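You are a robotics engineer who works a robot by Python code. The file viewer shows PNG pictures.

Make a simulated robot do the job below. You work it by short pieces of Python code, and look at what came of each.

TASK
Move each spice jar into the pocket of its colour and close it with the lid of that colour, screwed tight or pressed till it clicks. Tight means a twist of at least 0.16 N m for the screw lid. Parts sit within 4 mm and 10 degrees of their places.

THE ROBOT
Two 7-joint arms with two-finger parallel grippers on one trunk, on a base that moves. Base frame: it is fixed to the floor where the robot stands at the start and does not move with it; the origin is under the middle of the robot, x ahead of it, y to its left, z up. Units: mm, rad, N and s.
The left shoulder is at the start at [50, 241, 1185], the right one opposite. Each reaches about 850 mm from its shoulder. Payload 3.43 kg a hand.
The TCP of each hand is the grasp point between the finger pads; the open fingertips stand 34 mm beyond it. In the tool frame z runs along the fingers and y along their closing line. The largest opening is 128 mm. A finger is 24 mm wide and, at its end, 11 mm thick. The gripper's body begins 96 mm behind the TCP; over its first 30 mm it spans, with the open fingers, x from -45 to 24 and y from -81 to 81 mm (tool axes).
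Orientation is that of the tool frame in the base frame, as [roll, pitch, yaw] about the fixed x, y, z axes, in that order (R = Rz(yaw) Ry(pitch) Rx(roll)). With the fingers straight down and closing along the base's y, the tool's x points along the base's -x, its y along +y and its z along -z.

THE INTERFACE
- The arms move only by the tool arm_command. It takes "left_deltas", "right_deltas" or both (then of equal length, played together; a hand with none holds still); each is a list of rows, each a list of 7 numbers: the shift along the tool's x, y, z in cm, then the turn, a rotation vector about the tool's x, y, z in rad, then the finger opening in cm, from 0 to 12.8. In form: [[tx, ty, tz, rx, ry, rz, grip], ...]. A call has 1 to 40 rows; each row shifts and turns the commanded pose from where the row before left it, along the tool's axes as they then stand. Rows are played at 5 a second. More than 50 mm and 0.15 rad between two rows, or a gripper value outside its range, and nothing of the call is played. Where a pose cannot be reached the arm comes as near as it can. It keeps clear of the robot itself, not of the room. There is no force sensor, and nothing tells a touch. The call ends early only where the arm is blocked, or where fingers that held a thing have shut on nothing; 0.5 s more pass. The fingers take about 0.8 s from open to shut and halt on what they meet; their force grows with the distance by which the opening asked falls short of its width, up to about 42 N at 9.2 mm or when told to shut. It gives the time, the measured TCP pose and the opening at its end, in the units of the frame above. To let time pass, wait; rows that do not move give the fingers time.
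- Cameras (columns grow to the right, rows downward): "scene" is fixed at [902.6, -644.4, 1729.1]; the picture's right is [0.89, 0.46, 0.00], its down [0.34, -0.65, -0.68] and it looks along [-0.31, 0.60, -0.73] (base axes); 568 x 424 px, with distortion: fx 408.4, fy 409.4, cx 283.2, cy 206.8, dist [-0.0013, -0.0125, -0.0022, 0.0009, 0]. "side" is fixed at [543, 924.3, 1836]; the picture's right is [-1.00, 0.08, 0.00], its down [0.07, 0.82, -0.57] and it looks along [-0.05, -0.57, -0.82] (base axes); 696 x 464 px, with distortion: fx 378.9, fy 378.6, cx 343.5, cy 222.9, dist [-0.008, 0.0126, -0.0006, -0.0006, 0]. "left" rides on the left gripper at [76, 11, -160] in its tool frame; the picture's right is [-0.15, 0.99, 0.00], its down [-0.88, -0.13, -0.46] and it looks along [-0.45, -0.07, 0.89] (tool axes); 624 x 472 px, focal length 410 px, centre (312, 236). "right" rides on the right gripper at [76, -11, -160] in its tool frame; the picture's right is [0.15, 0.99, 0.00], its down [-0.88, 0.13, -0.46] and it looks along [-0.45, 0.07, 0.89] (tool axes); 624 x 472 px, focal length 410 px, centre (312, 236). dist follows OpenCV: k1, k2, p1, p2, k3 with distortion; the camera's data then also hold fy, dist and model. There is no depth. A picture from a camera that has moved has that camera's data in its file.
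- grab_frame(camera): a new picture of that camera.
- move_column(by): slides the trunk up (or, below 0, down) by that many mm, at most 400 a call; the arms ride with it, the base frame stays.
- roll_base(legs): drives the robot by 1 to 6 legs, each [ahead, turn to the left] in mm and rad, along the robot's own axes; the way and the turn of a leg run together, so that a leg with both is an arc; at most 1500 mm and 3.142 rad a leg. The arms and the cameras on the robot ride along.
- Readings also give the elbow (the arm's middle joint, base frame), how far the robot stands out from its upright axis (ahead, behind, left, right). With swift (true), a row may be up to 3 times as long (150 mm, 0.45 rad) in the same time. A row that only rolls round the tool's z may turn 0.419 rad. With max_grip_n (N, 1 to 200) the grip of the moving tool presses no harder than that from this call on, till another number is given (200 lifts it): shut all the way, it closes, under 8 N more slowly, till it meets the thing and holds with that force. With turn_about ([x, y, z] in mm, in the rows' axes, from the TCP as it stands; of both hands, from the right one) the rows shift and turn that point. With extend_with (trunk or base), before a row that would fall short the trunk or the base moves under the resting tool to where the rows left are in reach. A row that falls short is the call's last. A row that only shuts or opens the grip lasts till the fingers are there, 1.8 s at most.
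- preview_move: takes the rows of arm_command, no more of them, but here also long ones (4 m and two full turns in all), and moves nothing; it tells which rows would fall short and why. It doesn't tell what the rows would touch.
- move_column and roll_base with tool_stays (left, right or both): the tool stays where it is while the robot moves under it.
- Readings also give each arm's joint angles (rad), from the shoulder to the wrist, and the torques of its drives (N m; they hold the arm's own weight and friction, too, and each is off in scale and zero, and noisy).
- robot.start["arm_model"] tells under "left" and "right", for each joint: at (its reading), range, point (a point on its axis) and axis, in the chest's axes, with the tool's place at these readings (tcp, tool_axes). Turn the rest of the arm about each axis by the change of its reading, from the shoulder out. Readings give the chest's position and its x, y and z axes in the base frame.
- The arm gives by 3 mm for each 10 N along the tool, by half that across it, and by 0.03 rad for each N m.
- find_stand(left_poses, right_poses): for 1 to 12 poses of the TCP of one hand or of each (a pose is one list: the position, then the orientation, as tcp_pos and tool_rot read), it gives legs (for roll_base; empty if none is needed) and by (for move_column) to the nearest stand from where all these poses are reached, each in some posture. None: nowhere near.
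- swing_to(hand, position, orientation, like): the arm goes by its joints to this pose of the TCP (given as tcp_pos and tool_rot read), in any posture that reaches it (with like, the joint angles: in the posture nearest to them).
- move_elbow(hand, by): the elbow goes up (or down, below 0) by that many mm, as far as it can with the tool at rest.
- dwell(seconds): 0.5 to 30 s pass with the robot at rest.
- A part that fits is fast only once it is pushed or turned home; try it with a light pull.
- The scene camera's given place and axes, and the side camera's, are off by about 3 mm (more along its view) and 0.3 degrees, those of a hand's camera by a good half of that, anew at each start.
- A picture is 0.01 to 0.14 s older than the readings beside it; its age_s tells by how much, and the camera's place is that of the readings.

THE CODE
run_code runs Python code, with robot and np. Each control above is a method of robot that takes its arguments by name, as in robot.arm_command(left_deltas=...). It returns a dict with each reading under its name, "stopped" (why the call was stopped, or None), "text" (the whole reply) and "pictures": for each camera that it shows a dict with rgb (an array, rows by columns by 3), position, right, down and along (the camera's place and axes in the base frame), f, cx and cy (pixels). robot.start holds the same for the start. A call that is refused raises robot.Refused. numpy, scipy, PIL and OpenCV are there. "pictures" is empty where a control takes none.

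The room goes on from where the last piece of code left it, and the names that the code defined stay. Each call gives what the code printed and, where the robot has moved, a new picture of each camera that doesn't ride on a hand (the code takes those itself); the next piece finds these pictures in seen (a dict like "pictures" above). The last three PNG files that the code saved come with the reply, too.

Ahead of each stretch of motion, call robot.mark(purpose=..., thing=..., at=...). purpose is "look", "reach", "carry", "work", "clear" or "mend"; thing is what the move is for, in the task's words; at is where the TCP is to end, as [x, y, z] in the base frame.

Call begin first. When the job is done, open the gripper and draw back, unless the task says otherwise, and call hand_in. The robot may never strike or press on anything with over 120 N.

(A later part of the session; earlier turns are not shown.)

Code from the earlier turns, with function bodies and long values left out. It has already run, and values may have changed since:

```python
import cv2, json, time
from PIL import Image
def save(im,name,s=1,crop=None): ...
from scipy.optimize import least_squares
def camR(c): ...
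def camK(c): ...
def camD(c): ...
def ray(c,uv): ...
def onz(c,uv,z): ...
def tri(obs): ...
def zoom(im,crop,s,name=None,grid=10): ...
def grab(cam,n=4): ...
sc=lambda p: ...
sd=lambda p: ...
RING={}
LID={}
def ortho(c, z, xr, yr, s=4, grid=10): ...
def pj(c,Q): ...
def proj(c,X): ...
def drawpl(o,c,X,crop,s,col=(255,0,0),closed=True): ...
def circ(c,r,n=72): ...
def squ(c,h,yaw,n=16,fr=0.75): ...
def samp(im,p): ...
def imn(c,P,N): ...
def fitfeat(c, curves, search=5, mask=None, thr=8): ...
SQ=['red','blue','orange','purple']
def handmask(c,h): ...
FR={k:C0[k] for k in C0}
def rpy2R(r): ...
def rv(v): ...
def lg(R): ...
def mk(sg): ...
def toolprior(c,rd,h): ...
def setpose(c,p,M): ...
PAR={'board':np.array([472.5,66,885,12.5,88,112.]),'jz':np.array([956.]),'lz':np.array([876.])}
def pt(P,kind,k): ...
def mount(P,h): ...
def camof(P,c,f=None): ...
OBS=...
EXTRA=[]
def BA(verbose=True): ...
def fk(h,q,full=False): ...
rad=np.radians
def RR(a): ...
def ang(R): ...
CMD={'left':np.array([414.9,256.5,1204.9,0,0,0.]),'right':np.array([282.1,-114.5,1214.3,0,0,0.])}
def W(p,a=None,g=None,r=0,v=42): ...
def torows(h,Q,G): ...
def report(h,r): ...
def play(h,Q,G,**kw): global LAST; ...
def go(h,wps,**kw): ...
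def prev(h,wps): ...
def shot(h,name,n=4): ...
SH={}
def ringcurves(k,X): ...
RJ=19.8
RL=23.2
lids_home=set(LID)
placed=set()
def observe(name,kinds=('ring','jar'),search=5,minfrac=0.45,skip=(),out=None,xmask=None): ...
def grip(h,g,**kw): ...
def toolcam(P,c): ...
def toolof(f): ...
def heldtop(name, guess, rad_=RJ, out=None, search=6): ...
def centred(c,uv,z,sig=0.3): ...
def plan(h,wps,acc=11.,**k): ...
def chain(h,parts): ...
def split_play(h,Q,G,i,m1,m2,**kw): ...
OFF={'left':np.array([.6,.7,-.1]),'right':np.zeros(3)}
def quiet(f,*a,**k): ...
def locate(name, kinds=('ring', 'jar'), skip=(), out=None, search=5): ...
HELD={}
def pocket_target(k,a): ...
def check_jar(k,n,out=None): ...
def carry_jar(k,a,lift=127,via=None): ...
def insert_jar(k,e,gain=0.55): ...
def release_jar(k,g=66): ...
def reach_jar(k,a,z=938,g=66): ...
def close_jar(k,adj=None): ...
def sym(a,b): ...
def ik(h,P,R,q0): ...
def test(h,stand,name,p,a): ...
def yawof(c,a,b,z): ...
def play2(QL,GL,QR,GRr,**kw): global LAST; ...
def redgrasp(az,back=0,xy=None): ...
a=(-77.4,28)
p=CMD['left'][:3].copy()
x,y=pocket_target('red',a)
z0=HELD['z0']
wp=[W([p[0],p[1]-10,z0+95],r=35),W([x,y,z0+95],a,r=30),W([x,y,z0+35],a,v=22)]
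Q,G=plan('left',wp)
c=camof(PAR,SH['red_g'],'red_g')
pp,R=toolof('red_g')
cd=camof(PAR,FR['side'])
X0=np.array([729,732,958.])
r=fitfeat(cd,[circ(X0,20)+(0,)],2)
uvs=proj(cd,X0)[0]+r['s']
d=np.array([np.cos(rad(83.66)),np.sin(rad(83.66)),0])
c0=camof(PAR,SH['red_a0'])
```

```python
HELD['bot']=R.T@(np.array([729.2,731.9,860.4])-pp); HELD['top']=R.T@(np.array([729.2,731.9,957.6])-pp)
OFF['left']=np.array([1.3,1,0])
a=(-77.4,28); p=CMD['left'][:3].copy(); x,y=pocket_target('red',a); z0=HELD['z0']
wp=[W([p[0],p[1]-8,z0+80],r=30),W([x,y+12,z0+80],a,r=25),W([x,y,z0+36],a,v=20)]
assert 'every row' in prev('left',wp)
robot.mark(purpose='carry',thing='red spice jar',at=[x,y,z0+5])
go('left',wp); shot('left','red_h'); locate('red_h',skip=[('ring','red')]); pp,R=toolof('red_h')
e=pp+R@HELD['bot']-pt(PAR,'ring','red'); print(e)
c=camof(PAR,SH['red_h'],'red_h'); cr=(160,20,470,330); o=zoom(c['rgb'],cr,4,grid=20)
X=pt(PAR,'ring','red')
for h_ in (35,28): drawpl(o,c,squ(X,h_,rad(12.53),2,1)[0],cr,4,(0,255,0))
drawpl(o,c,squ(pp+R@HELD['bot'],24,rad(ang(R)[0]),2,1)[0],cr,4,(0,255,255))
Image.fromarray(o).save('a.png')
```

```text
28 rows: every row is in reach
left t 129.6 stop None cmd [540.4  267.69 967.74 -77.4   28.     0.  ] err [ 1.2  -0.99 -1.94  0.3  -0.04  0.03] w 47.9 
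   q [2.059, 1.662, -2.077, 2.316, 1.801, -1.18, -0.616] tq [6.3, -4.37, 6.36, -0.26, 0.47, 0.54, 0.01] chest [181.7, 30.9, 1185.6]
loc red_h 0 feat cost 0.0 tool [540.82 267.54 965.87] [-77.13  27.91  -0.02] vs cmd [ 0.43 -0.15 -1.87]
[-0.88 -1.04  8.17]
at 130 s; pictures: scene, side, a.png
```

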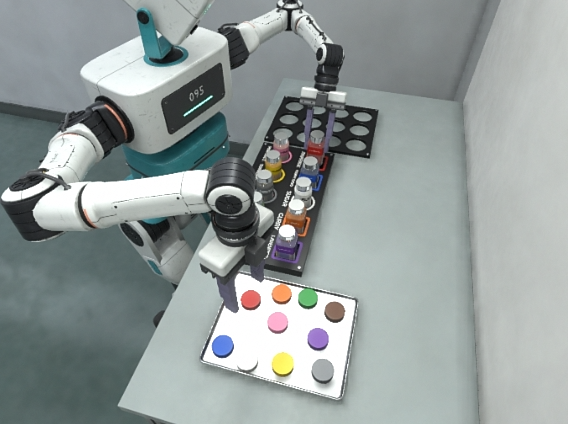

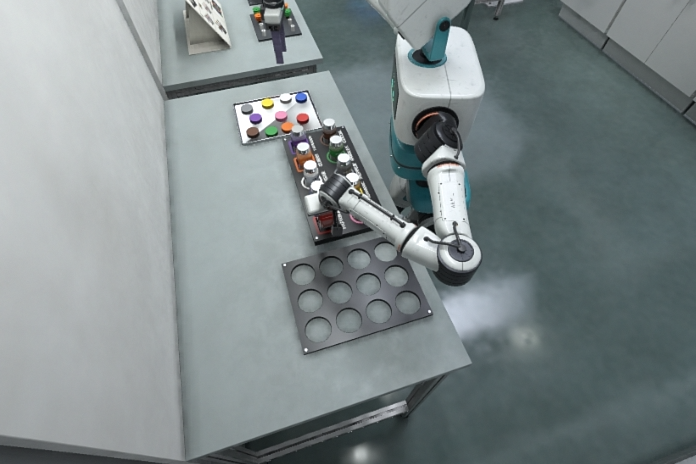

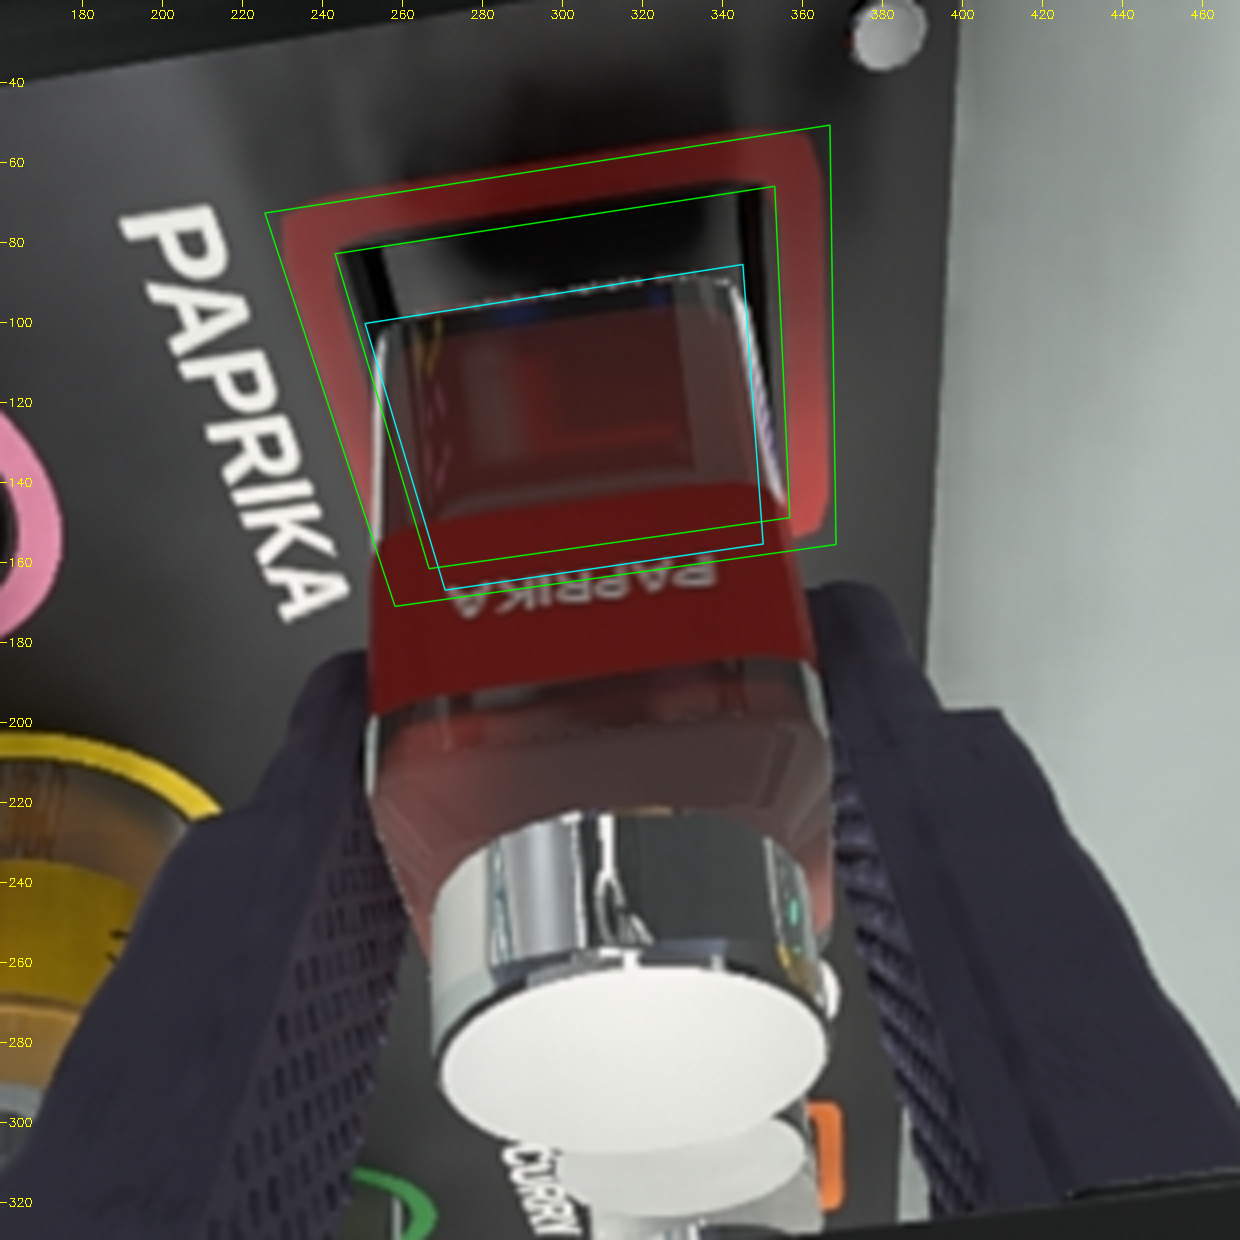

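```python
p=CMD['left'][:3]+[.3,1.2,0]
go('left',[W([p[0],p[1],p[2]-4],v=7),W([p[0],p[1],HELD['z0']+4.8],v=9)])
shot('left','red_i'); locate('red_i',skip=[('ring','red')]); pp,R=toolof('red_i'); e=pp+R@HELD['bot']-pt(PAR,'ring','red'); print(e)
assert e[2]<-18.5
robot.mark(purpose='clear',thing='red spice jar',at=[520,470,1080])
grip('left',68); placed.add('red'); shot('left','red_r'); zoom(SH['red_r']['rgb'],(0,0,624,380),2,'a.png',20)
observe('tray0',('lid',),out='b.png',search=6)
```

```text
left t 130.8 stop None cmd [540.7  268.89 936.54 -77.4   28.     0.  ] err [ 3.    0.31  1.76  0.42 -0.04  0.02] w 47.9 
   q [1.988, 1.656, -2.126, 2.302, 1.74, -1.086, -0.649] tq [3.5, -3.86, 4.52, -0.43, 0.04, -0.04, -0.07] chest [181.3, 30.6, 1185.8]
loc red_i 0 feat cost 0.0 tool [542.85 269.1  936.85] [-77.    27.94   0.02] vs cmd [2.16 0.21 0.31]
[  1.22   0.5  -20.85]
left t 131.6 stop None cmd [540.7  268.89 936.54 -77.4   28.     0.  ] err [ 2.5  -0.09 -0.64  0.42 -0.04  0.02] w 67.7 
   q [1.984, 1.656, -2.129, 2.302, 1.737, -1.08, -0.651] tq [4.97, -3.78, 5.56, 0.61, 0.33, 0.41, -0.03] chest [181.4, 30.8, 1185.6]
tray0 lid pink [-0.57  0.89] [0.19] 1.0 0.07 
tray0 lid yellow [-1.23  1.53] [0.32] 1.0 0.07 
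tray0 lid green [-0.69  0.8 ] [0.2] 0.92 0.21 
tray0 lid blue [-1.9   0.47] [0.17] 0.83 0.27 
tray0 lid red [-1.9  0.9] [0.62] 0.75 0.31 
tray0 lid grey [-0.81  1.09] [-0.04] 1.0 0.16 
tray0 lid orange [-0.42  0.47] [0.35] 0.86 0.19 
tray0 lid white [-0.31  1.01] [0.44] 0.99 0.13
at 132 s; pictures: scene, side, a.png, b.png
```

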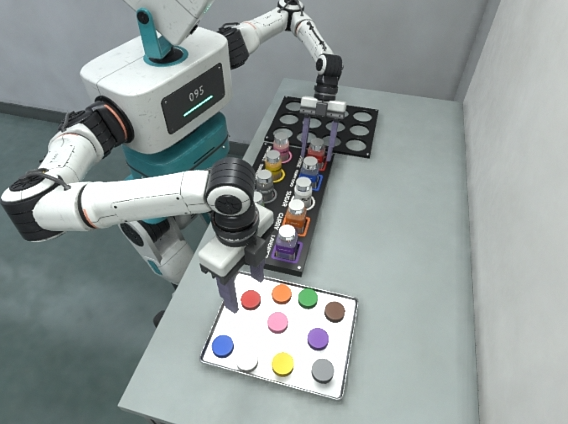

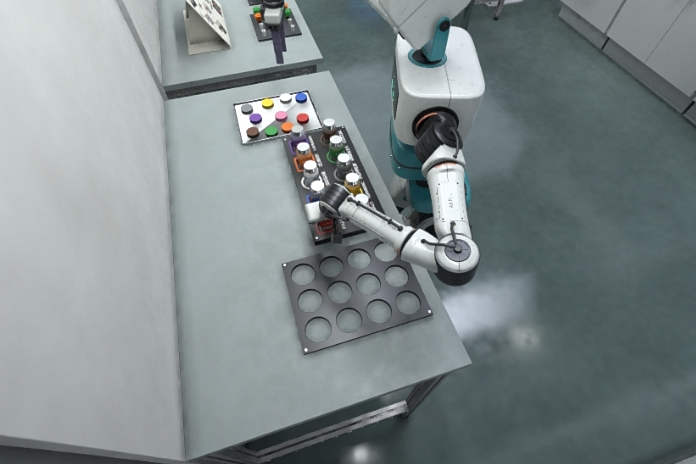

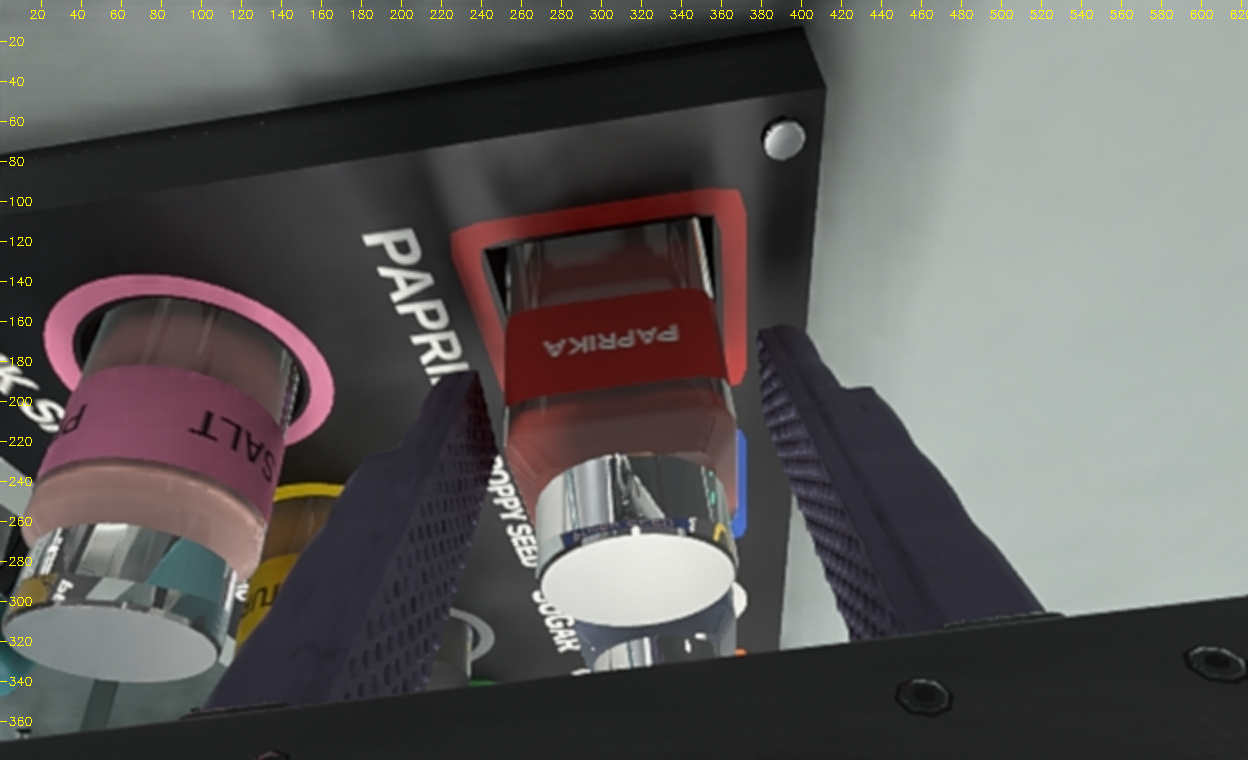

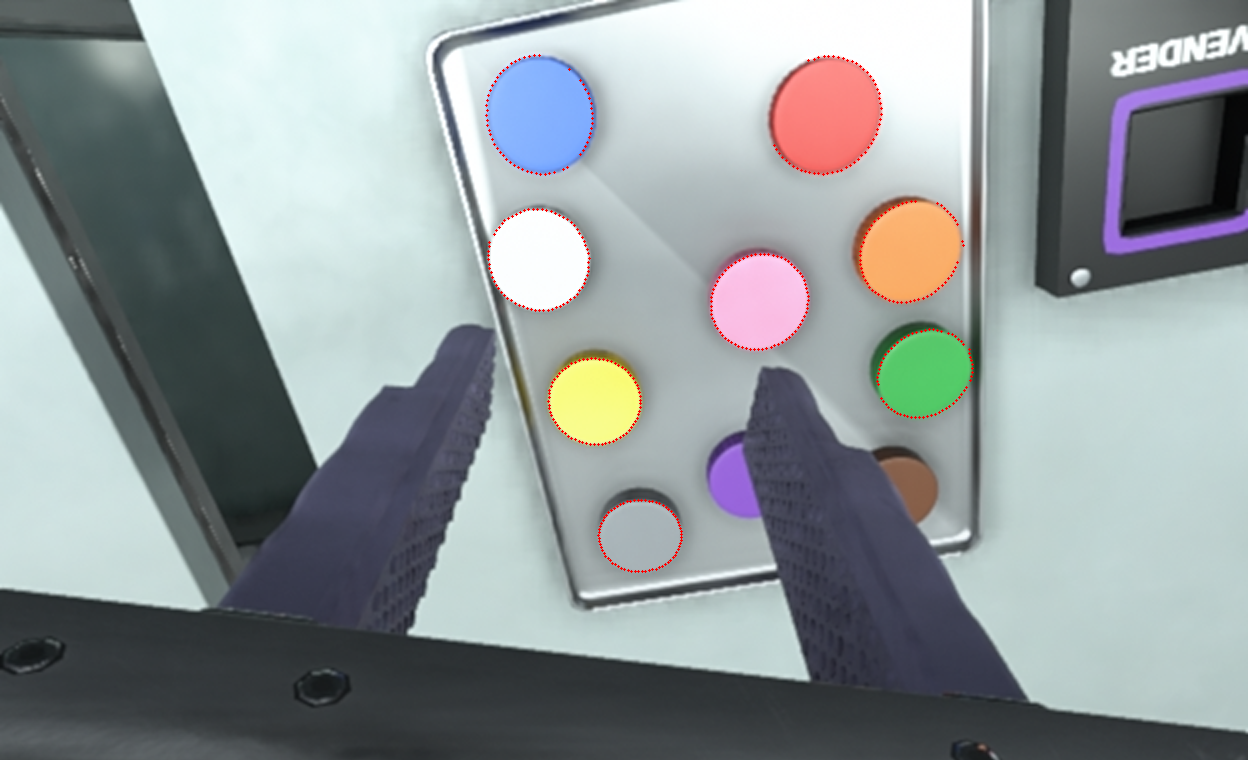

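```python
p=CMD['left'][:3].copy(); zt=RR(CMD['left'][3:])[:,2]
wp=[W(p-110*zt,r=40,v=30),W([590,490,1075],(-77.4,28))]
assert 'every row' in prev('left',wp)
robot.mark(purpose='clear',thing='red spice jar',at=[590,490,1075]); go('left',wp)
t0=time.time()
for k in RING: PAR['top'+k]=pt(PAR,'ring',k)[:2].copy()
PAR['tz']=np.array([964.])
EXTRA.append(lambda P:np.concatenate([(P['top'+k]-pt(P,'ring',k)[:2])/0.6 for k in RING]))
allp=set(placed)
def addobs(name,kind,keys,search=4,minfrac=.6):
    c=SH[name]; FR[name]=c; cc=camof(PAR,c,name); mask=handmask(c,c['cam']) if 'tool' in c else None
    for k in keys:
        X=pt(PAR,kind,k)
        if (X-cc['position'])@cc['along']<50: continue
        r=fitfeat(cc,ringcurves(k,X) if kind=='ring' else [circ(X,RL if kind=='lid' else RJ)+(0,)],search,mask)
        if r is None or r['frac']<minfrac or np.abs(r['dr']).max()>0.7: continue
        OBS[:]=[o for o in OBS if (o['f'],o['kind'],o['k'])!=(name,kind,k)]
        OBS.append(dict(f=name,kind=kind,k=k,uv=proj(cc,X)[0]+r['s'],sig=0.3 if r['frac']>.85 else .6)); print(name,kind,k,r['s'],r['dr'],round(r['frac'],2))
RJ=19.65;RL=23.4
addobs('orange_h','lid',LID);addobs('purple_h','lid',LID);addobs('purple_h2','lid',LID);addobs('tray0','ring',['purple'],minfrac=.5)
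addobs('blue_h','top',['white']);addobs('pink_h','top',['yellow']);addobs('pre_drive','top',['pink','yellow','blue','green','brown']);addobs('post_drive','top',['white','blue']);addobs('orange_h','top',['white']);addobs('grey_h','top',['yellow','blue']);addobs('purple_h','top',['orange']);addobs('red_r','top',['red','pink'],6)
for cam in('scene','side'):
    SH[cam+'2']=grab(cam,6); SH[cam+'2']['cam']=cam; addobs(cam+'2','top',RING,1,.9)
for f in list(FR):
    if sum(o['f']==f for o in OBS)<2 and not any(o['f']==f and o['kind']=='top' for o in OBS):
        OBS[:]=[o for o in OBS if o['f']!=f]; FR.pop(f); PAR.pop('fr'+f,None)
print(len(FR)); quiet(BA); print(time.time()-t0)
for k in PAR:
    if k[:2]!='fr' and k[:3]!='jar': print(k,PAR[k])
```

```text
11 rows: every row is in reach
left t 134.1 stop None cmd [ 590.   490.  1075.   -77.4   28.     0. ] err [ 1.2  -0.9  -0.9   0.36  0.19  0.03] w 67.7 
   q [2.231, 1.679, -1.843, 1.55, 1.986, -1.813, -1.208] tq [5.08, -9.22, 6.14, -0.04, 0.44, 0.2, -0.05] chest [181.5, 30.9, 1186.1]
orange_h lid green [-1.15  0.94] [-0.09] 0.97
purple_h lid red [-1.46 -0.21] [-0.13] 0.71
purple_h lid orange [-0.7  -0.44] [0.03] 1.0
purple_h lid pink [-0.72  0.03] [-0.03] 0.82
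purple_h lid purple [-0.87  0.29] [0.05] 0.61
purple_h2 lid red [-0.65  0.88] [-0.17] 0.78
purple_h2 lid orange [-0.03  0.35] [-0.01] 1.0
purple_h2 lid pink [0.13 0.86] [-0.05] 0.88
tray0 ring purple [-1.39  0.61] [-0.38  0.16] 0.69
blue_h top white [-1.73 -1.  ] [0.05] 0.82
pink_h top yellow [1.65 0.6 ] [-0.02] 0.9
pre_drive top pink [1.57 1.4 ] [0.2] 0.88
pre_drive top yellow [0.99 0.83] [0.22] 0.82
post_drive top white [-1.67 -2.37] [0.29] 0.99
post_drive top blue [-1.2  -3.11] [0.11] 0.76
grey_h top yellow [ 3.27 -0.85] [0.08] 0.99
purple_h top orange [2.   0.17] [-0.07] 0.81
red_r top red [ 1.68 -2.76] [0.26] 0.82
red_r top pink [ 2.31 -2.99] [0.16] 0.81
scene2 top red [ 0.11 -0.28] [-0.62] 0.92
scene2 top blue [-0.22 -0.22] [-0.01] 0.97
scene2 top white [-0.19 -0.13] [0.27] 0.99
scene2 top orange [ 0.39 -0.35] [-0.01] 0.96
scene2 top purple [-0.47 -0.02] [0.12] 0.96
side2 top pink [-0.2  0.2] [0.4] 1.0
side2 top yellow [-0.2   0.17] [0.24] 0.97
side2 top grey [-0.32  0.13] [-0.01] 0.92
side2 top green [-0.31 -0.  ] [0.22] 0.99
side2 top brown [ 0.13 -0.19] [-0.46] 1.0
side2 top blue [ 0.26 -0.04] [0.67] 0.97
side2 top white [ 0.13 -0.26] [0.54] 1.0
side2 top orange [-0.2   0.07] [0.4] 1.0
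side2 top purple [ 0.21 -0.32] [-0.18] 0.93
32
14.350830793380737
board [473.14  64.79 886.02  12.52  88.   111.99]
jz [959.04]
lz [879.55]
lidyellow [ 743.45 -343.56]
lidwhite [ 672.55 -370.83]
lidgreen [ 724.02 -178.04]
lidbrown [ 793.18 -181.3 ]
lidpink [ 689.75 -264.59]
lidgrey [ 823.16 -317.42]
lidblue [ 610.03 -368.87]
lidpurple [ 786.16 -258.35]
lidred [ 606.63 -243.51]
lidorange [ 663.8  -196.14]
camscene [-1.69  1.35 -1.23  1.   -0.3  -0.77]
camside [-1.37  1.45  0.72 -1.76  2.19 -1.73]
camleft [-0.78 -0.11 -0.07 -1.62 -1.96 -0.63]
camright [-0.06  0.29  0.71 -0.65  1.25 -2.47]
toppink [435.78 237.54]
topyellow [454.41 151.42]
topgrey [473.41  64.92]
topgreen [492.47 -21.09]
topbrown [ 511.16 -107.1 ]
topred [544.24 261.24]
topblue [562.69 174.82]
topwhite [581.88  88.73]
toporange [601.91   3.86]
toppurple [620.17 -83.09]
tz [963.98]
at 134 s; pictures: scene, side
```

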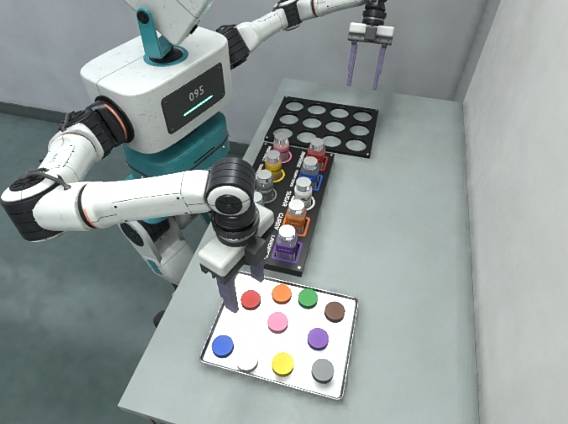

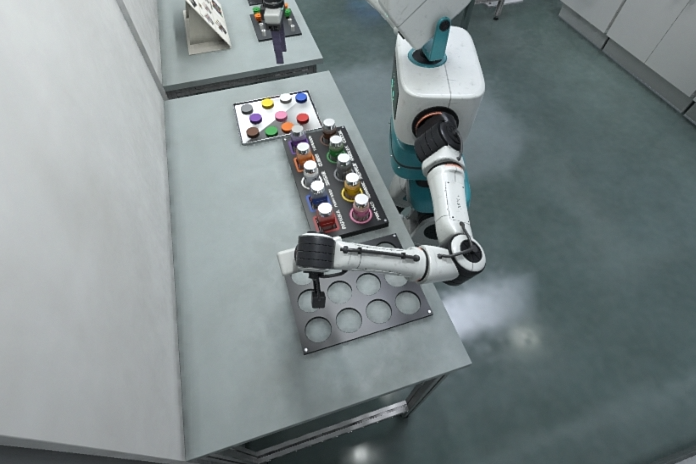

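```python
c=camof(PAR,SH['purple_h'],'purple_h'); cr=(0,55,230,370); o=zoom(c['rgb'],cr,5,grid=20)
for k in ['red','orange','pink','green','purple']:
    X=pt(PAR,'lid',k); drawpl(o,c,circ(X,23.4)[0],cr,5,(0,255,255)); drawpl(o,c,circ([X[0],X[1],862],23.7)[0],cr,5,(255,255,0))
Image.fromarray(o).save('a.png')
c=camof(PAR,SH['tray0'],'tray0'); Image.fromarray(ortho(c,872,(540,880),(-430,-110),4,20)).save('b.png')
c=camof(PAR,SH['red_r'],'red_r'); cr=(0,200,400,350); o=zoom(c['rgb'],cr,4.5,grid=20)
for k in ['red','pink']:
    X=pt(PAR,'top',k); drawpl(o,c,circ(X,19.65)[0],cr,4.5,(0,255,255)); drawpl(o,c,circ(X-[0,0,18],20.3)[0],cr,4.5,(255,255,0))
Image.fromarray(o).save('c.png')
cs=camof(PAR,FR['scene']);ct=camof(PAR,SH['tray0'],'tray0')
print('rim corner',tri([(cs,np.array([200.3,360.])),(ct,np.array([216.5,20.]))]),tri([(cs,np.array([340.5,397.5])),(ct,np.array([288.5,301.]))]))
```

```text
rim corner (array([ 582.17, -415.25,  866.65]), [array([-0.34,  0.04]), array([0.57, 0.74])]) (array([ 876.58, -351.05,  870.98]), [array([-0.64,  0.56]), array([1.18, 0.77])])
at 134 s; pictures: a.png, b.png, c.png
```

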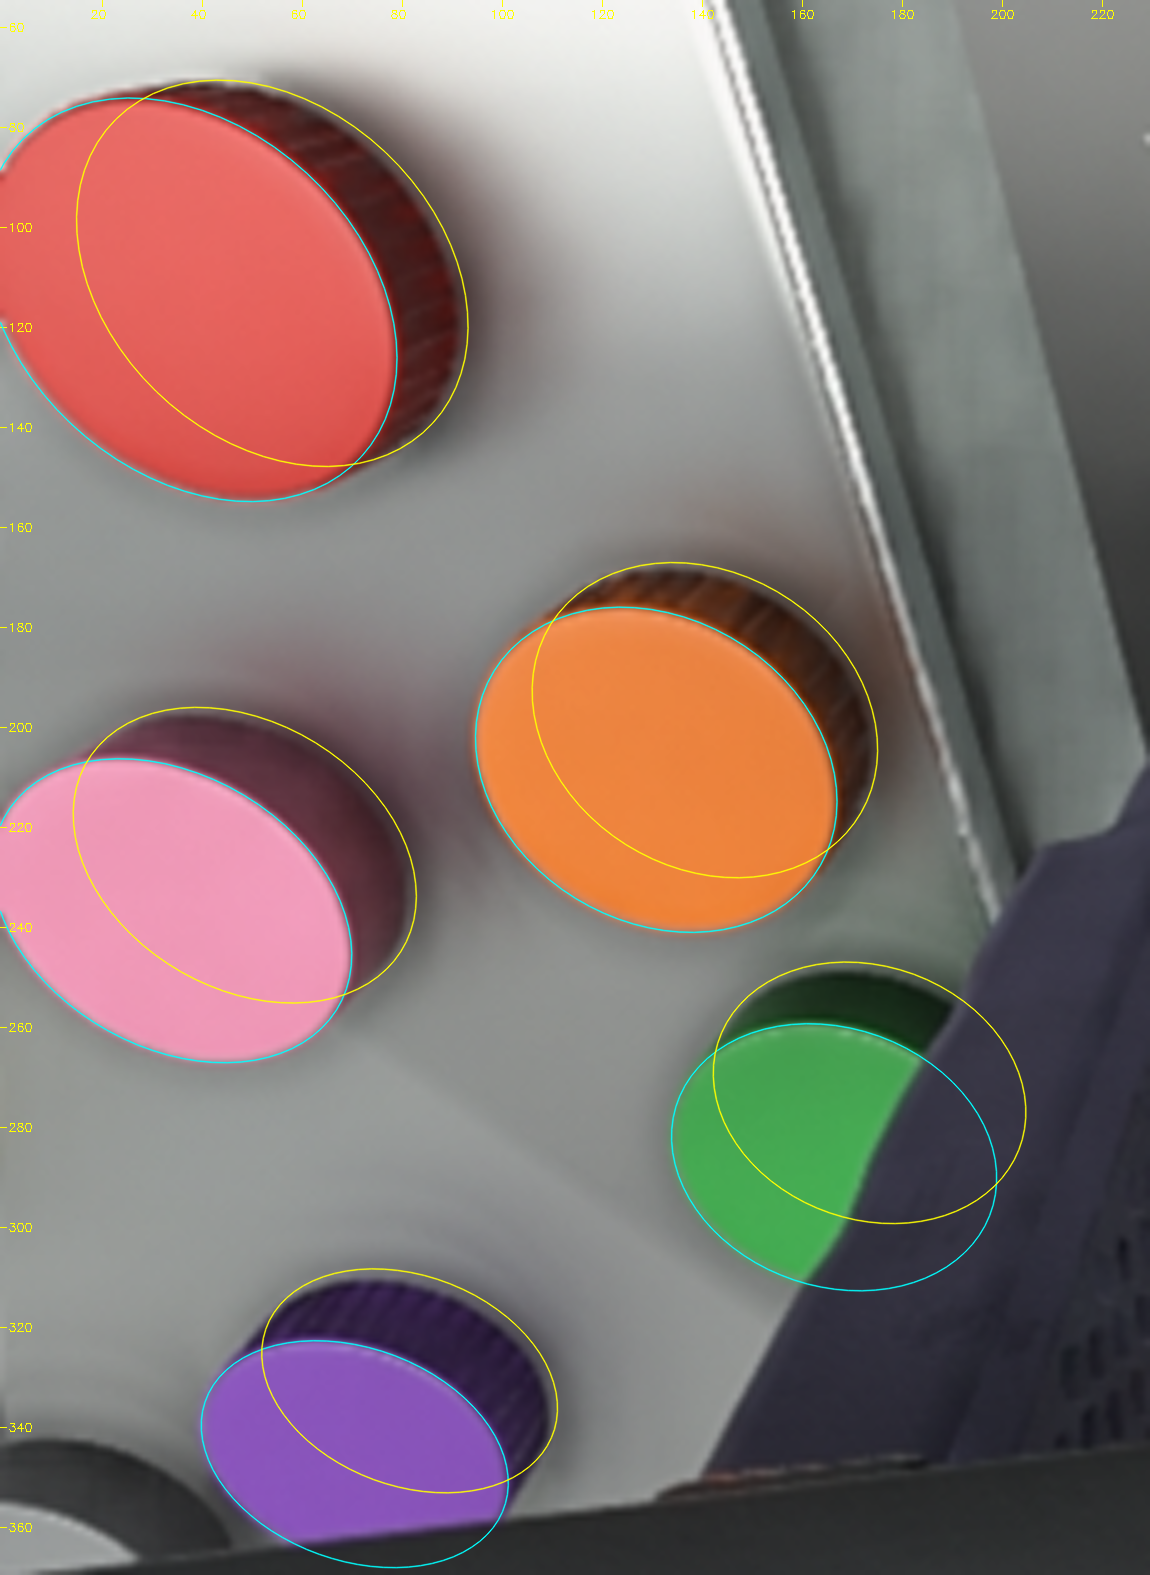

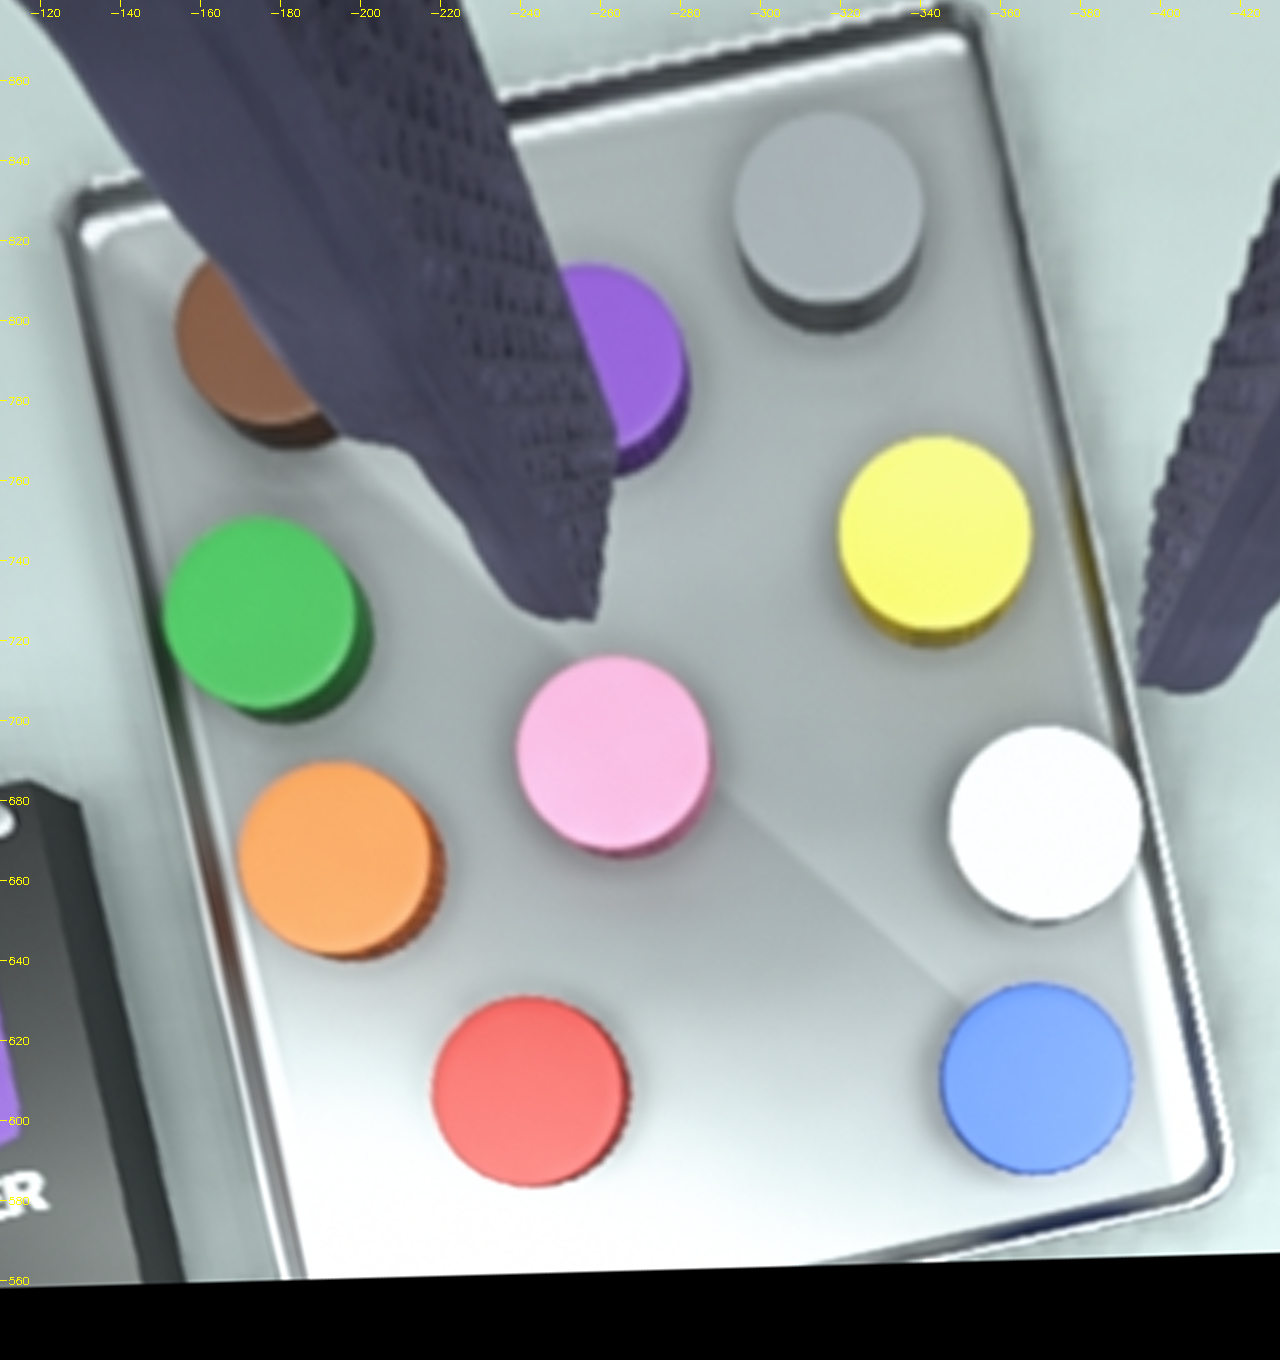

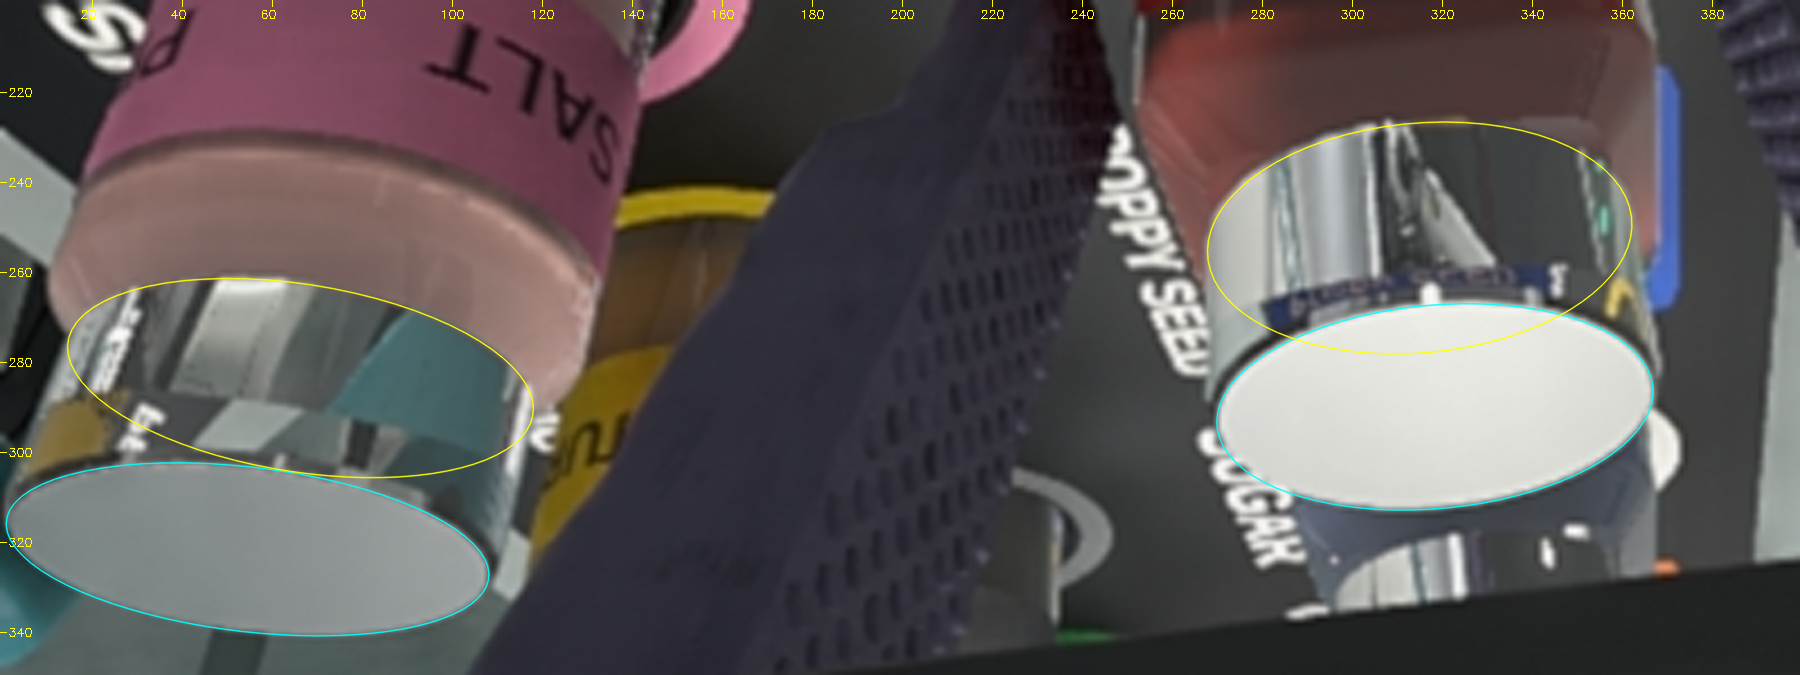

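```python
x,y=PAR['lidpink']
robot.mark(purpose='reach',thing='pink lid',at=[x,y,901])
r=robot.roll_base(legs=[[0,0.225]]); LAST=r; print(r['text'])
for h in('left','right'):
    shot(h,'turn'+h); p,R=SH['turn'+h]['tool']; CMD[h]=np.r_[p,ang(R)]; print(CMD[h])
addobs('turnright','lid',LID); addobs('turnright','top',RING)
go('right',[W([x,y,1010],-25,60,r=50),W([x,y,925],-25,v=24)],max_grip_n=200)
shot('right','pinkL_a'); addobs('pinkL_a','lid',LID); quiet(BA); print(PAR['camright'],PAR['lz'],PAR['lidpink'],toolof('pinkL_a')[0])
zoom(SH['pinkL_a']['rgb'],(0,0,624,380),2,'a.png',20);zoom(SH['turnleft']['rgb'],(0,0,624,380),2,'b.png',20)
```

```text
time: 135.6
left_tcp_pos: [478.1, 569.0, 1073.2]
left_tool_rot: [3.139, 0.491, 2.021]
left_gripper_width: 67.7
left_joint angles: [2.229, 1.679, -1.841, 1.552, 1.984, -1.81, -1.208]
left_joint torques: [5.29, -9.17, 6.27, -0.09, 0.54, 0.12, -0.01]
left_elbow: [166.9, 582.2, 1174.0]
right_tcp_pos: [728.7, -215.1, 1110.1]
right_tool_rot: [-3.14, 0.0, -3.033]
right_gripper_width: 64.1
right_joint angles: [1.998, 0.789, -1.728, 1.365, -1.307, 1.777, -2.564]
right_joint torques: [13.34, -2.24, 5.29, 0.21, -0.05, -0.21, 0.19]
right_elbow: [488.3, -384.7, 1281.8]
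trunk travel left (down, up): [-357.0, 44.0]
robot x, y, heading: [183.8, 29.2, 0.108]
stands out: [565.0, 280.0, 670.0, 512.0]
chest position: [181.4, 31.0, 1186.1]
chest axes: [[0.9943, 0.1063, 0.0001], [-0.1063, 0.9943, -0.0002], [-0.0001, 0.0002, 1.0]]
[ 477.9   569.54 1073.87  -64.12   28.08    0.11]
[ 728.79 -214.96 1109.77    6.19   -0.03   -0.08]
turnright lid orange [-1.13  0.11] [0.16] 1.0
turnright lid brown [0.09 0.23] [-0.21] 0.72
turnright lid pink [-0.61 -0.03] [-0.06] 0.88
turnright lid yellow [-0.25  0.15] [-0.02] 0.94
turnright top purple [-2.73 -0.45] [0.1] 0.85
right t 138.2 stop None cmd [ 689.75 -264.59  925.    -25.      0.      0.  ] err [-1.25  1.89  0.7  -0.07  0.11 -0.03] w 60.4 
   q [1.749, 1.049, -1.885, 1.682, -1.501, 1.401, -1.983] tq [11.22, -1.06, 5.69, 1.26, -0.1, -0.26, 0.23] chest [181.6, 30.8, 1185.4]
pinkL_a lid orange [ 0.54 -0.25] [-0.08] 0.92
pinkL_a lid green [ 0.79 -0.22] [-0.08] 0.97
pinkL_a lid pink [ 0.38 -0.26] [-0.1] 1.0
pinkL_a lid blue [ 0.41 -0.74] [-0.31] 0.74
pinkL_a lid white [ 0.2  -0.13] [-0.02] 0.83
[-0.31  0.51  0.45 -1.13  1.35 -2.79] [879.73] [ 689.82 -264.51] [ 689.29 -262.73  924.89]
at 138 s; pictures: scene, side, a.png, b.png
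```

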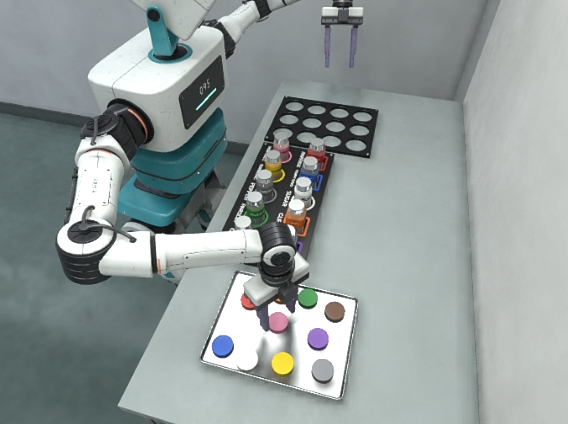

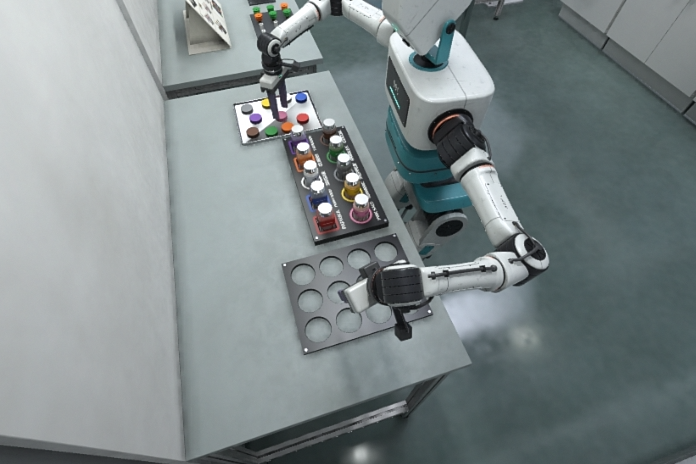

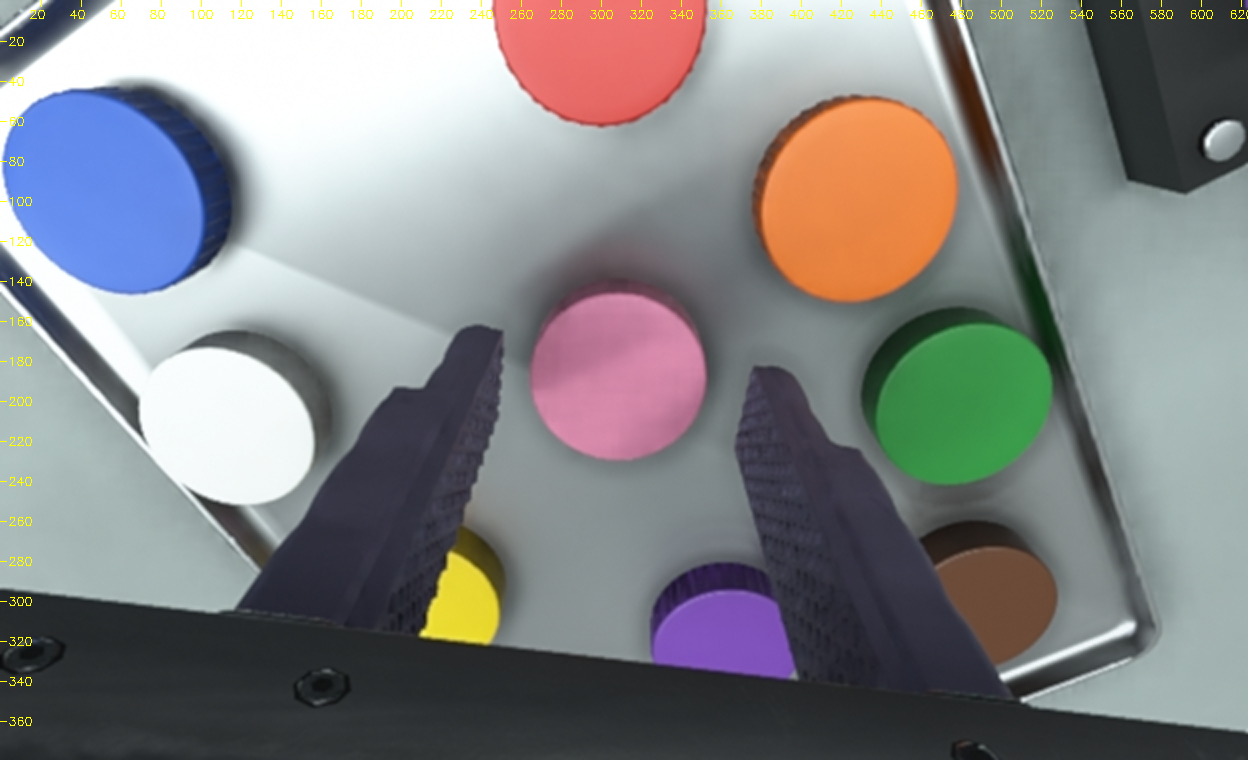

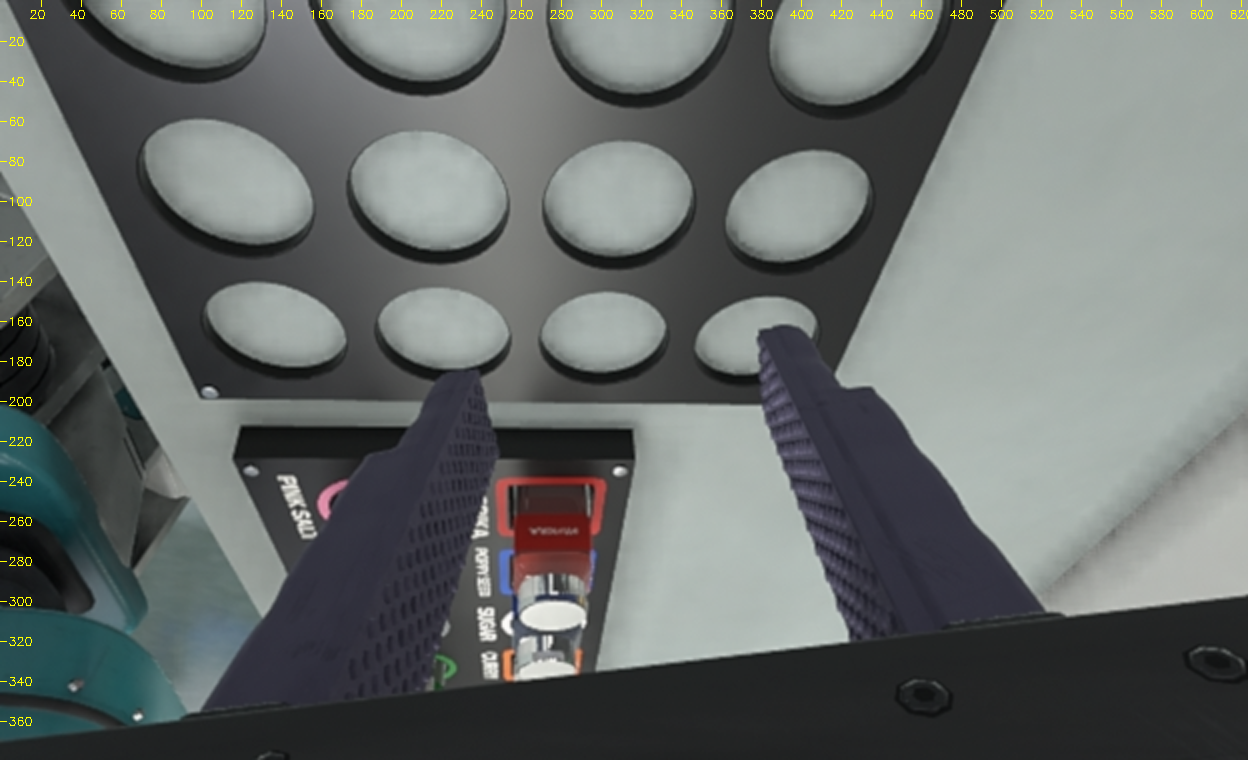

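```python
def hullmask(m,c,P):
    Q=(P-c['position'])@camR(c).T
    if (Q[:,2]<20).any(): return
    cv2.fillConvexPoly(m,cv2.convexHull(np.clip(pj(c,Q),-3000,3000).round().astype(np.int32)),1)
def occl(name,held=None,jars=True):
    c=camof(PAR,SH[name],name); m=np.zeros((472,624),np.uint8); p,R=SH[name]['tool']
    if held is not None:
        X=p+R@held; hullmask(m,c,np.vstack([circ(X,25)[0],circ(X-[0,0,16],25)[0]]))
    if jars:
        for k in RING:
            X=pt(PAR,'ring',k); f=(lambda z:squ(X+[0,0,z],25,rad(12.5),2,1)[0]) if k in SQ else (lambda z:circ(X+[0,0,z],25)[0])
            hullmask(m,c,np.vstack([f(0),f(60),circ(X+[0,0,84],25)[0]]))
    return (cv2.dilate(m,np.ones((5,5),np.uint8))>0)|handmask(SH[name],SH[name]['cam'])
def edges(c,P,N,pol,mask,w):
    im=cv2.GaussianBlur(c['rgb'].astype(np.float32),(0,0),0.6); H,Wd=im.shape[:2]
    if (((P-c['position'])@c['along'])<40).any(): return None
    p,n,m=imn(c,P,N); ok=(p[:,0]>6)&(p[:,0]<Wd-7)&(p[:,1]>6)&(p[:,1]<H-7)
    ok[ok]&=~mask[p[ok,1].round().astype(int),p[ok,0].round().astype(int)]
    if ok.sum()<5: return None
    p,n,P=p[ok],n[ok],P[ok]; o=np.arange(-w,w+.01,.125); q=p[None]+o[:,None,None]*n[None]
    d=samp(im,q-.6*n)-samp(im,q+.6*n); G=np.linalg.norm(d,axis=-1)
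    j=G.argmax(0);st=G.max(0);Wt=np.clip(G-.7*st,0,None)*(np.abs(o[:,None]-o[j])<1.2); e=(Wt*o[:,None]).sum(0)/(Wt.sum(0)+1e-9)
    g=(st>10)&(j>0)&(j<len(o)-1)
    return P[g],n[g],(p+n*e[:,None])[g]
def ringc(k):
    X=pt(PAR,'ring',k);by=rad(PAR['board'][3])
    return [squ(X,34.85,by),squ(X,28.5,by)] if k in SQ else [circ(X,34.7),circ(X,28.45)]
def locR(name,held=None,out=None):
    # pose of the frame from ring edges (and lids still on the tray)
    c=SH[name];FR[name]=c;PAR['fr'+name]=np.zeros(6); mask=occl(name,held)
    for w in (4,2):
        cc=camof(PAR,c,name); cur=[x for k in RING for x in ringc(k)]+[circ(pt(PAR,'lid',k),23.35) for k in lids_home]
        E=[e for e in (edges(cc,P,N,0,mask,w) for P,N in cur) if e is not None]
        if not E: P=np.zeros((0,3));break
        P,n,q=[np.vstack([e[i] for e in E]) for i in range(3)]
        def res(d):
            Pp=dict(PAR);Pp['fr'+name]=d
            return np.r_[d/np.array([.8,.8,.8,.8,.8,.8]),((proj(camof(Pp,c,name),P)-q)*n).sum(1)/0.8]
        s=least_squares(res,PAR['fr'+name],loss='soft_l1' if w>2 else 'cauchy',f_scale=.8); PAR['fr'+name]=s.x
    p,R=toolof(name)
    print('loc',name,len(P),'pts med',round(float(np.median(np.abs(s.fun[6:])))*.8,2) if len(P) else '-','d',PAR['fr'+name],'tool',p,ang(R),'vs cmd',p-c['cmd'][:3])
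    if out:
        o=cv2.resize(c['rgb'],None,fx=2,fy=2,interpolation=cv2.INTER_CUBIC)
        if len(P):
            for e in q: cv2.circle(o,tuple(np.round((e+.5)*2-.5).astype(int)),1,(255,0,0),-1)
        Image.fromarray(o[:760]).save(out)
    return p,R
def close_lid(k):
    lids_home.discard(k); n=k+'L_g'; shot('right',n); p,R=locR(n,np.array([0,0,21.]))
    top,uv,X=heldtop(n,[0,0,p[2]-PAR['lz'][0]],23.35,out='b.png'); HELD['top']=top; HELD['uv']=uv
    assert 43<LAST['right_gripper_width']<50
def check_lid(k,n,out=None):
    shot('right',n); p,R=locR(n,HELD['top'],out); top,uv,X=heldtop(n,HELD['top'],23.35)
    e=p+R@(HELD['top']+[0,0,16])-pt(PAR,'top',k); print('   lid uv moved',uv-HELD['uv'],' lid rim - jar top',e); return e
p=CMD['right'][:3]+[.4,-1.2,0]
Q,G=plan('right',[W([p[0],p[1],901.3],v=12)]); play('right',list(Q)+[Q[-1]],G+[0])
close_lid('pink')
p=CMD['right'][:3].copy(); a=30; x,y=(pt(PAR,'top','pink')-RR([a,0,0])@HELD['top'])[:2]; zc=964+16+HELD['top'][2]
wp=[W([p[0],p[1],1045],r=60),W([x,y,1045],a,r=20),W([x,y,zc+10],a,v=14)]
assert 'every row' in prev('right',wp)
robot.mark(purpose='carry',thing='pink lid',at=[x,y,zc-5]); go('right',wp); e=check_lid('pink','pinkL_h','a.png')
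```

```text
right t 140.2 stop None cmd [ 690.15 -265.79  901.3   -25.      0.      0.  ] err [-1.75  1.29  0.9  -0.07  0.23  0.09] w 45.4 
   q [1.703, 1.049, -1.897, 1.677, -1.529, 1.353, -1.983] tq [11.14, -1.13, 5.69, 1.18, -0.06, -0.21, 0.18] chest [181.5, 30.9, 1185.3]
loc pinkL_g 339 pts med 0.24 d [ 0.37 -0.64 -0.27  0.14  3.22  0.23] tool [ 688.5  -264.69  901.98] [-25.1    0.03   0.07] vs cmd [-1.65  1.1   0.68]
held pinkL_g [-1.06 -0.37 22.25] uv [310.45 206.92] dr [-0.05] frac 0.81 rms 0.21 world [ 689.32 -265.45  879.73]
22 rows: right hand would fall short: row 19, 20 (row 19: the arm would meet the robot's body; short by 6.0 mm and 0.017 rad; no clear posture reaches the last pose from here; it does with the tool turned by [0.07, 0.244, 0.0] rad about the base axes; with extend_with the robot looks for a place from which the rows are in reach)
Traceback (most recent call last):
  File "code38", line 61, in <module>
    assert 'every row' in prev('right',wp)
           ^^^^^^^^^^^^^^^^^^^^^^^^^^^^^^^
AssertionError
at 140 s; pictures: scene, side, b.png
```

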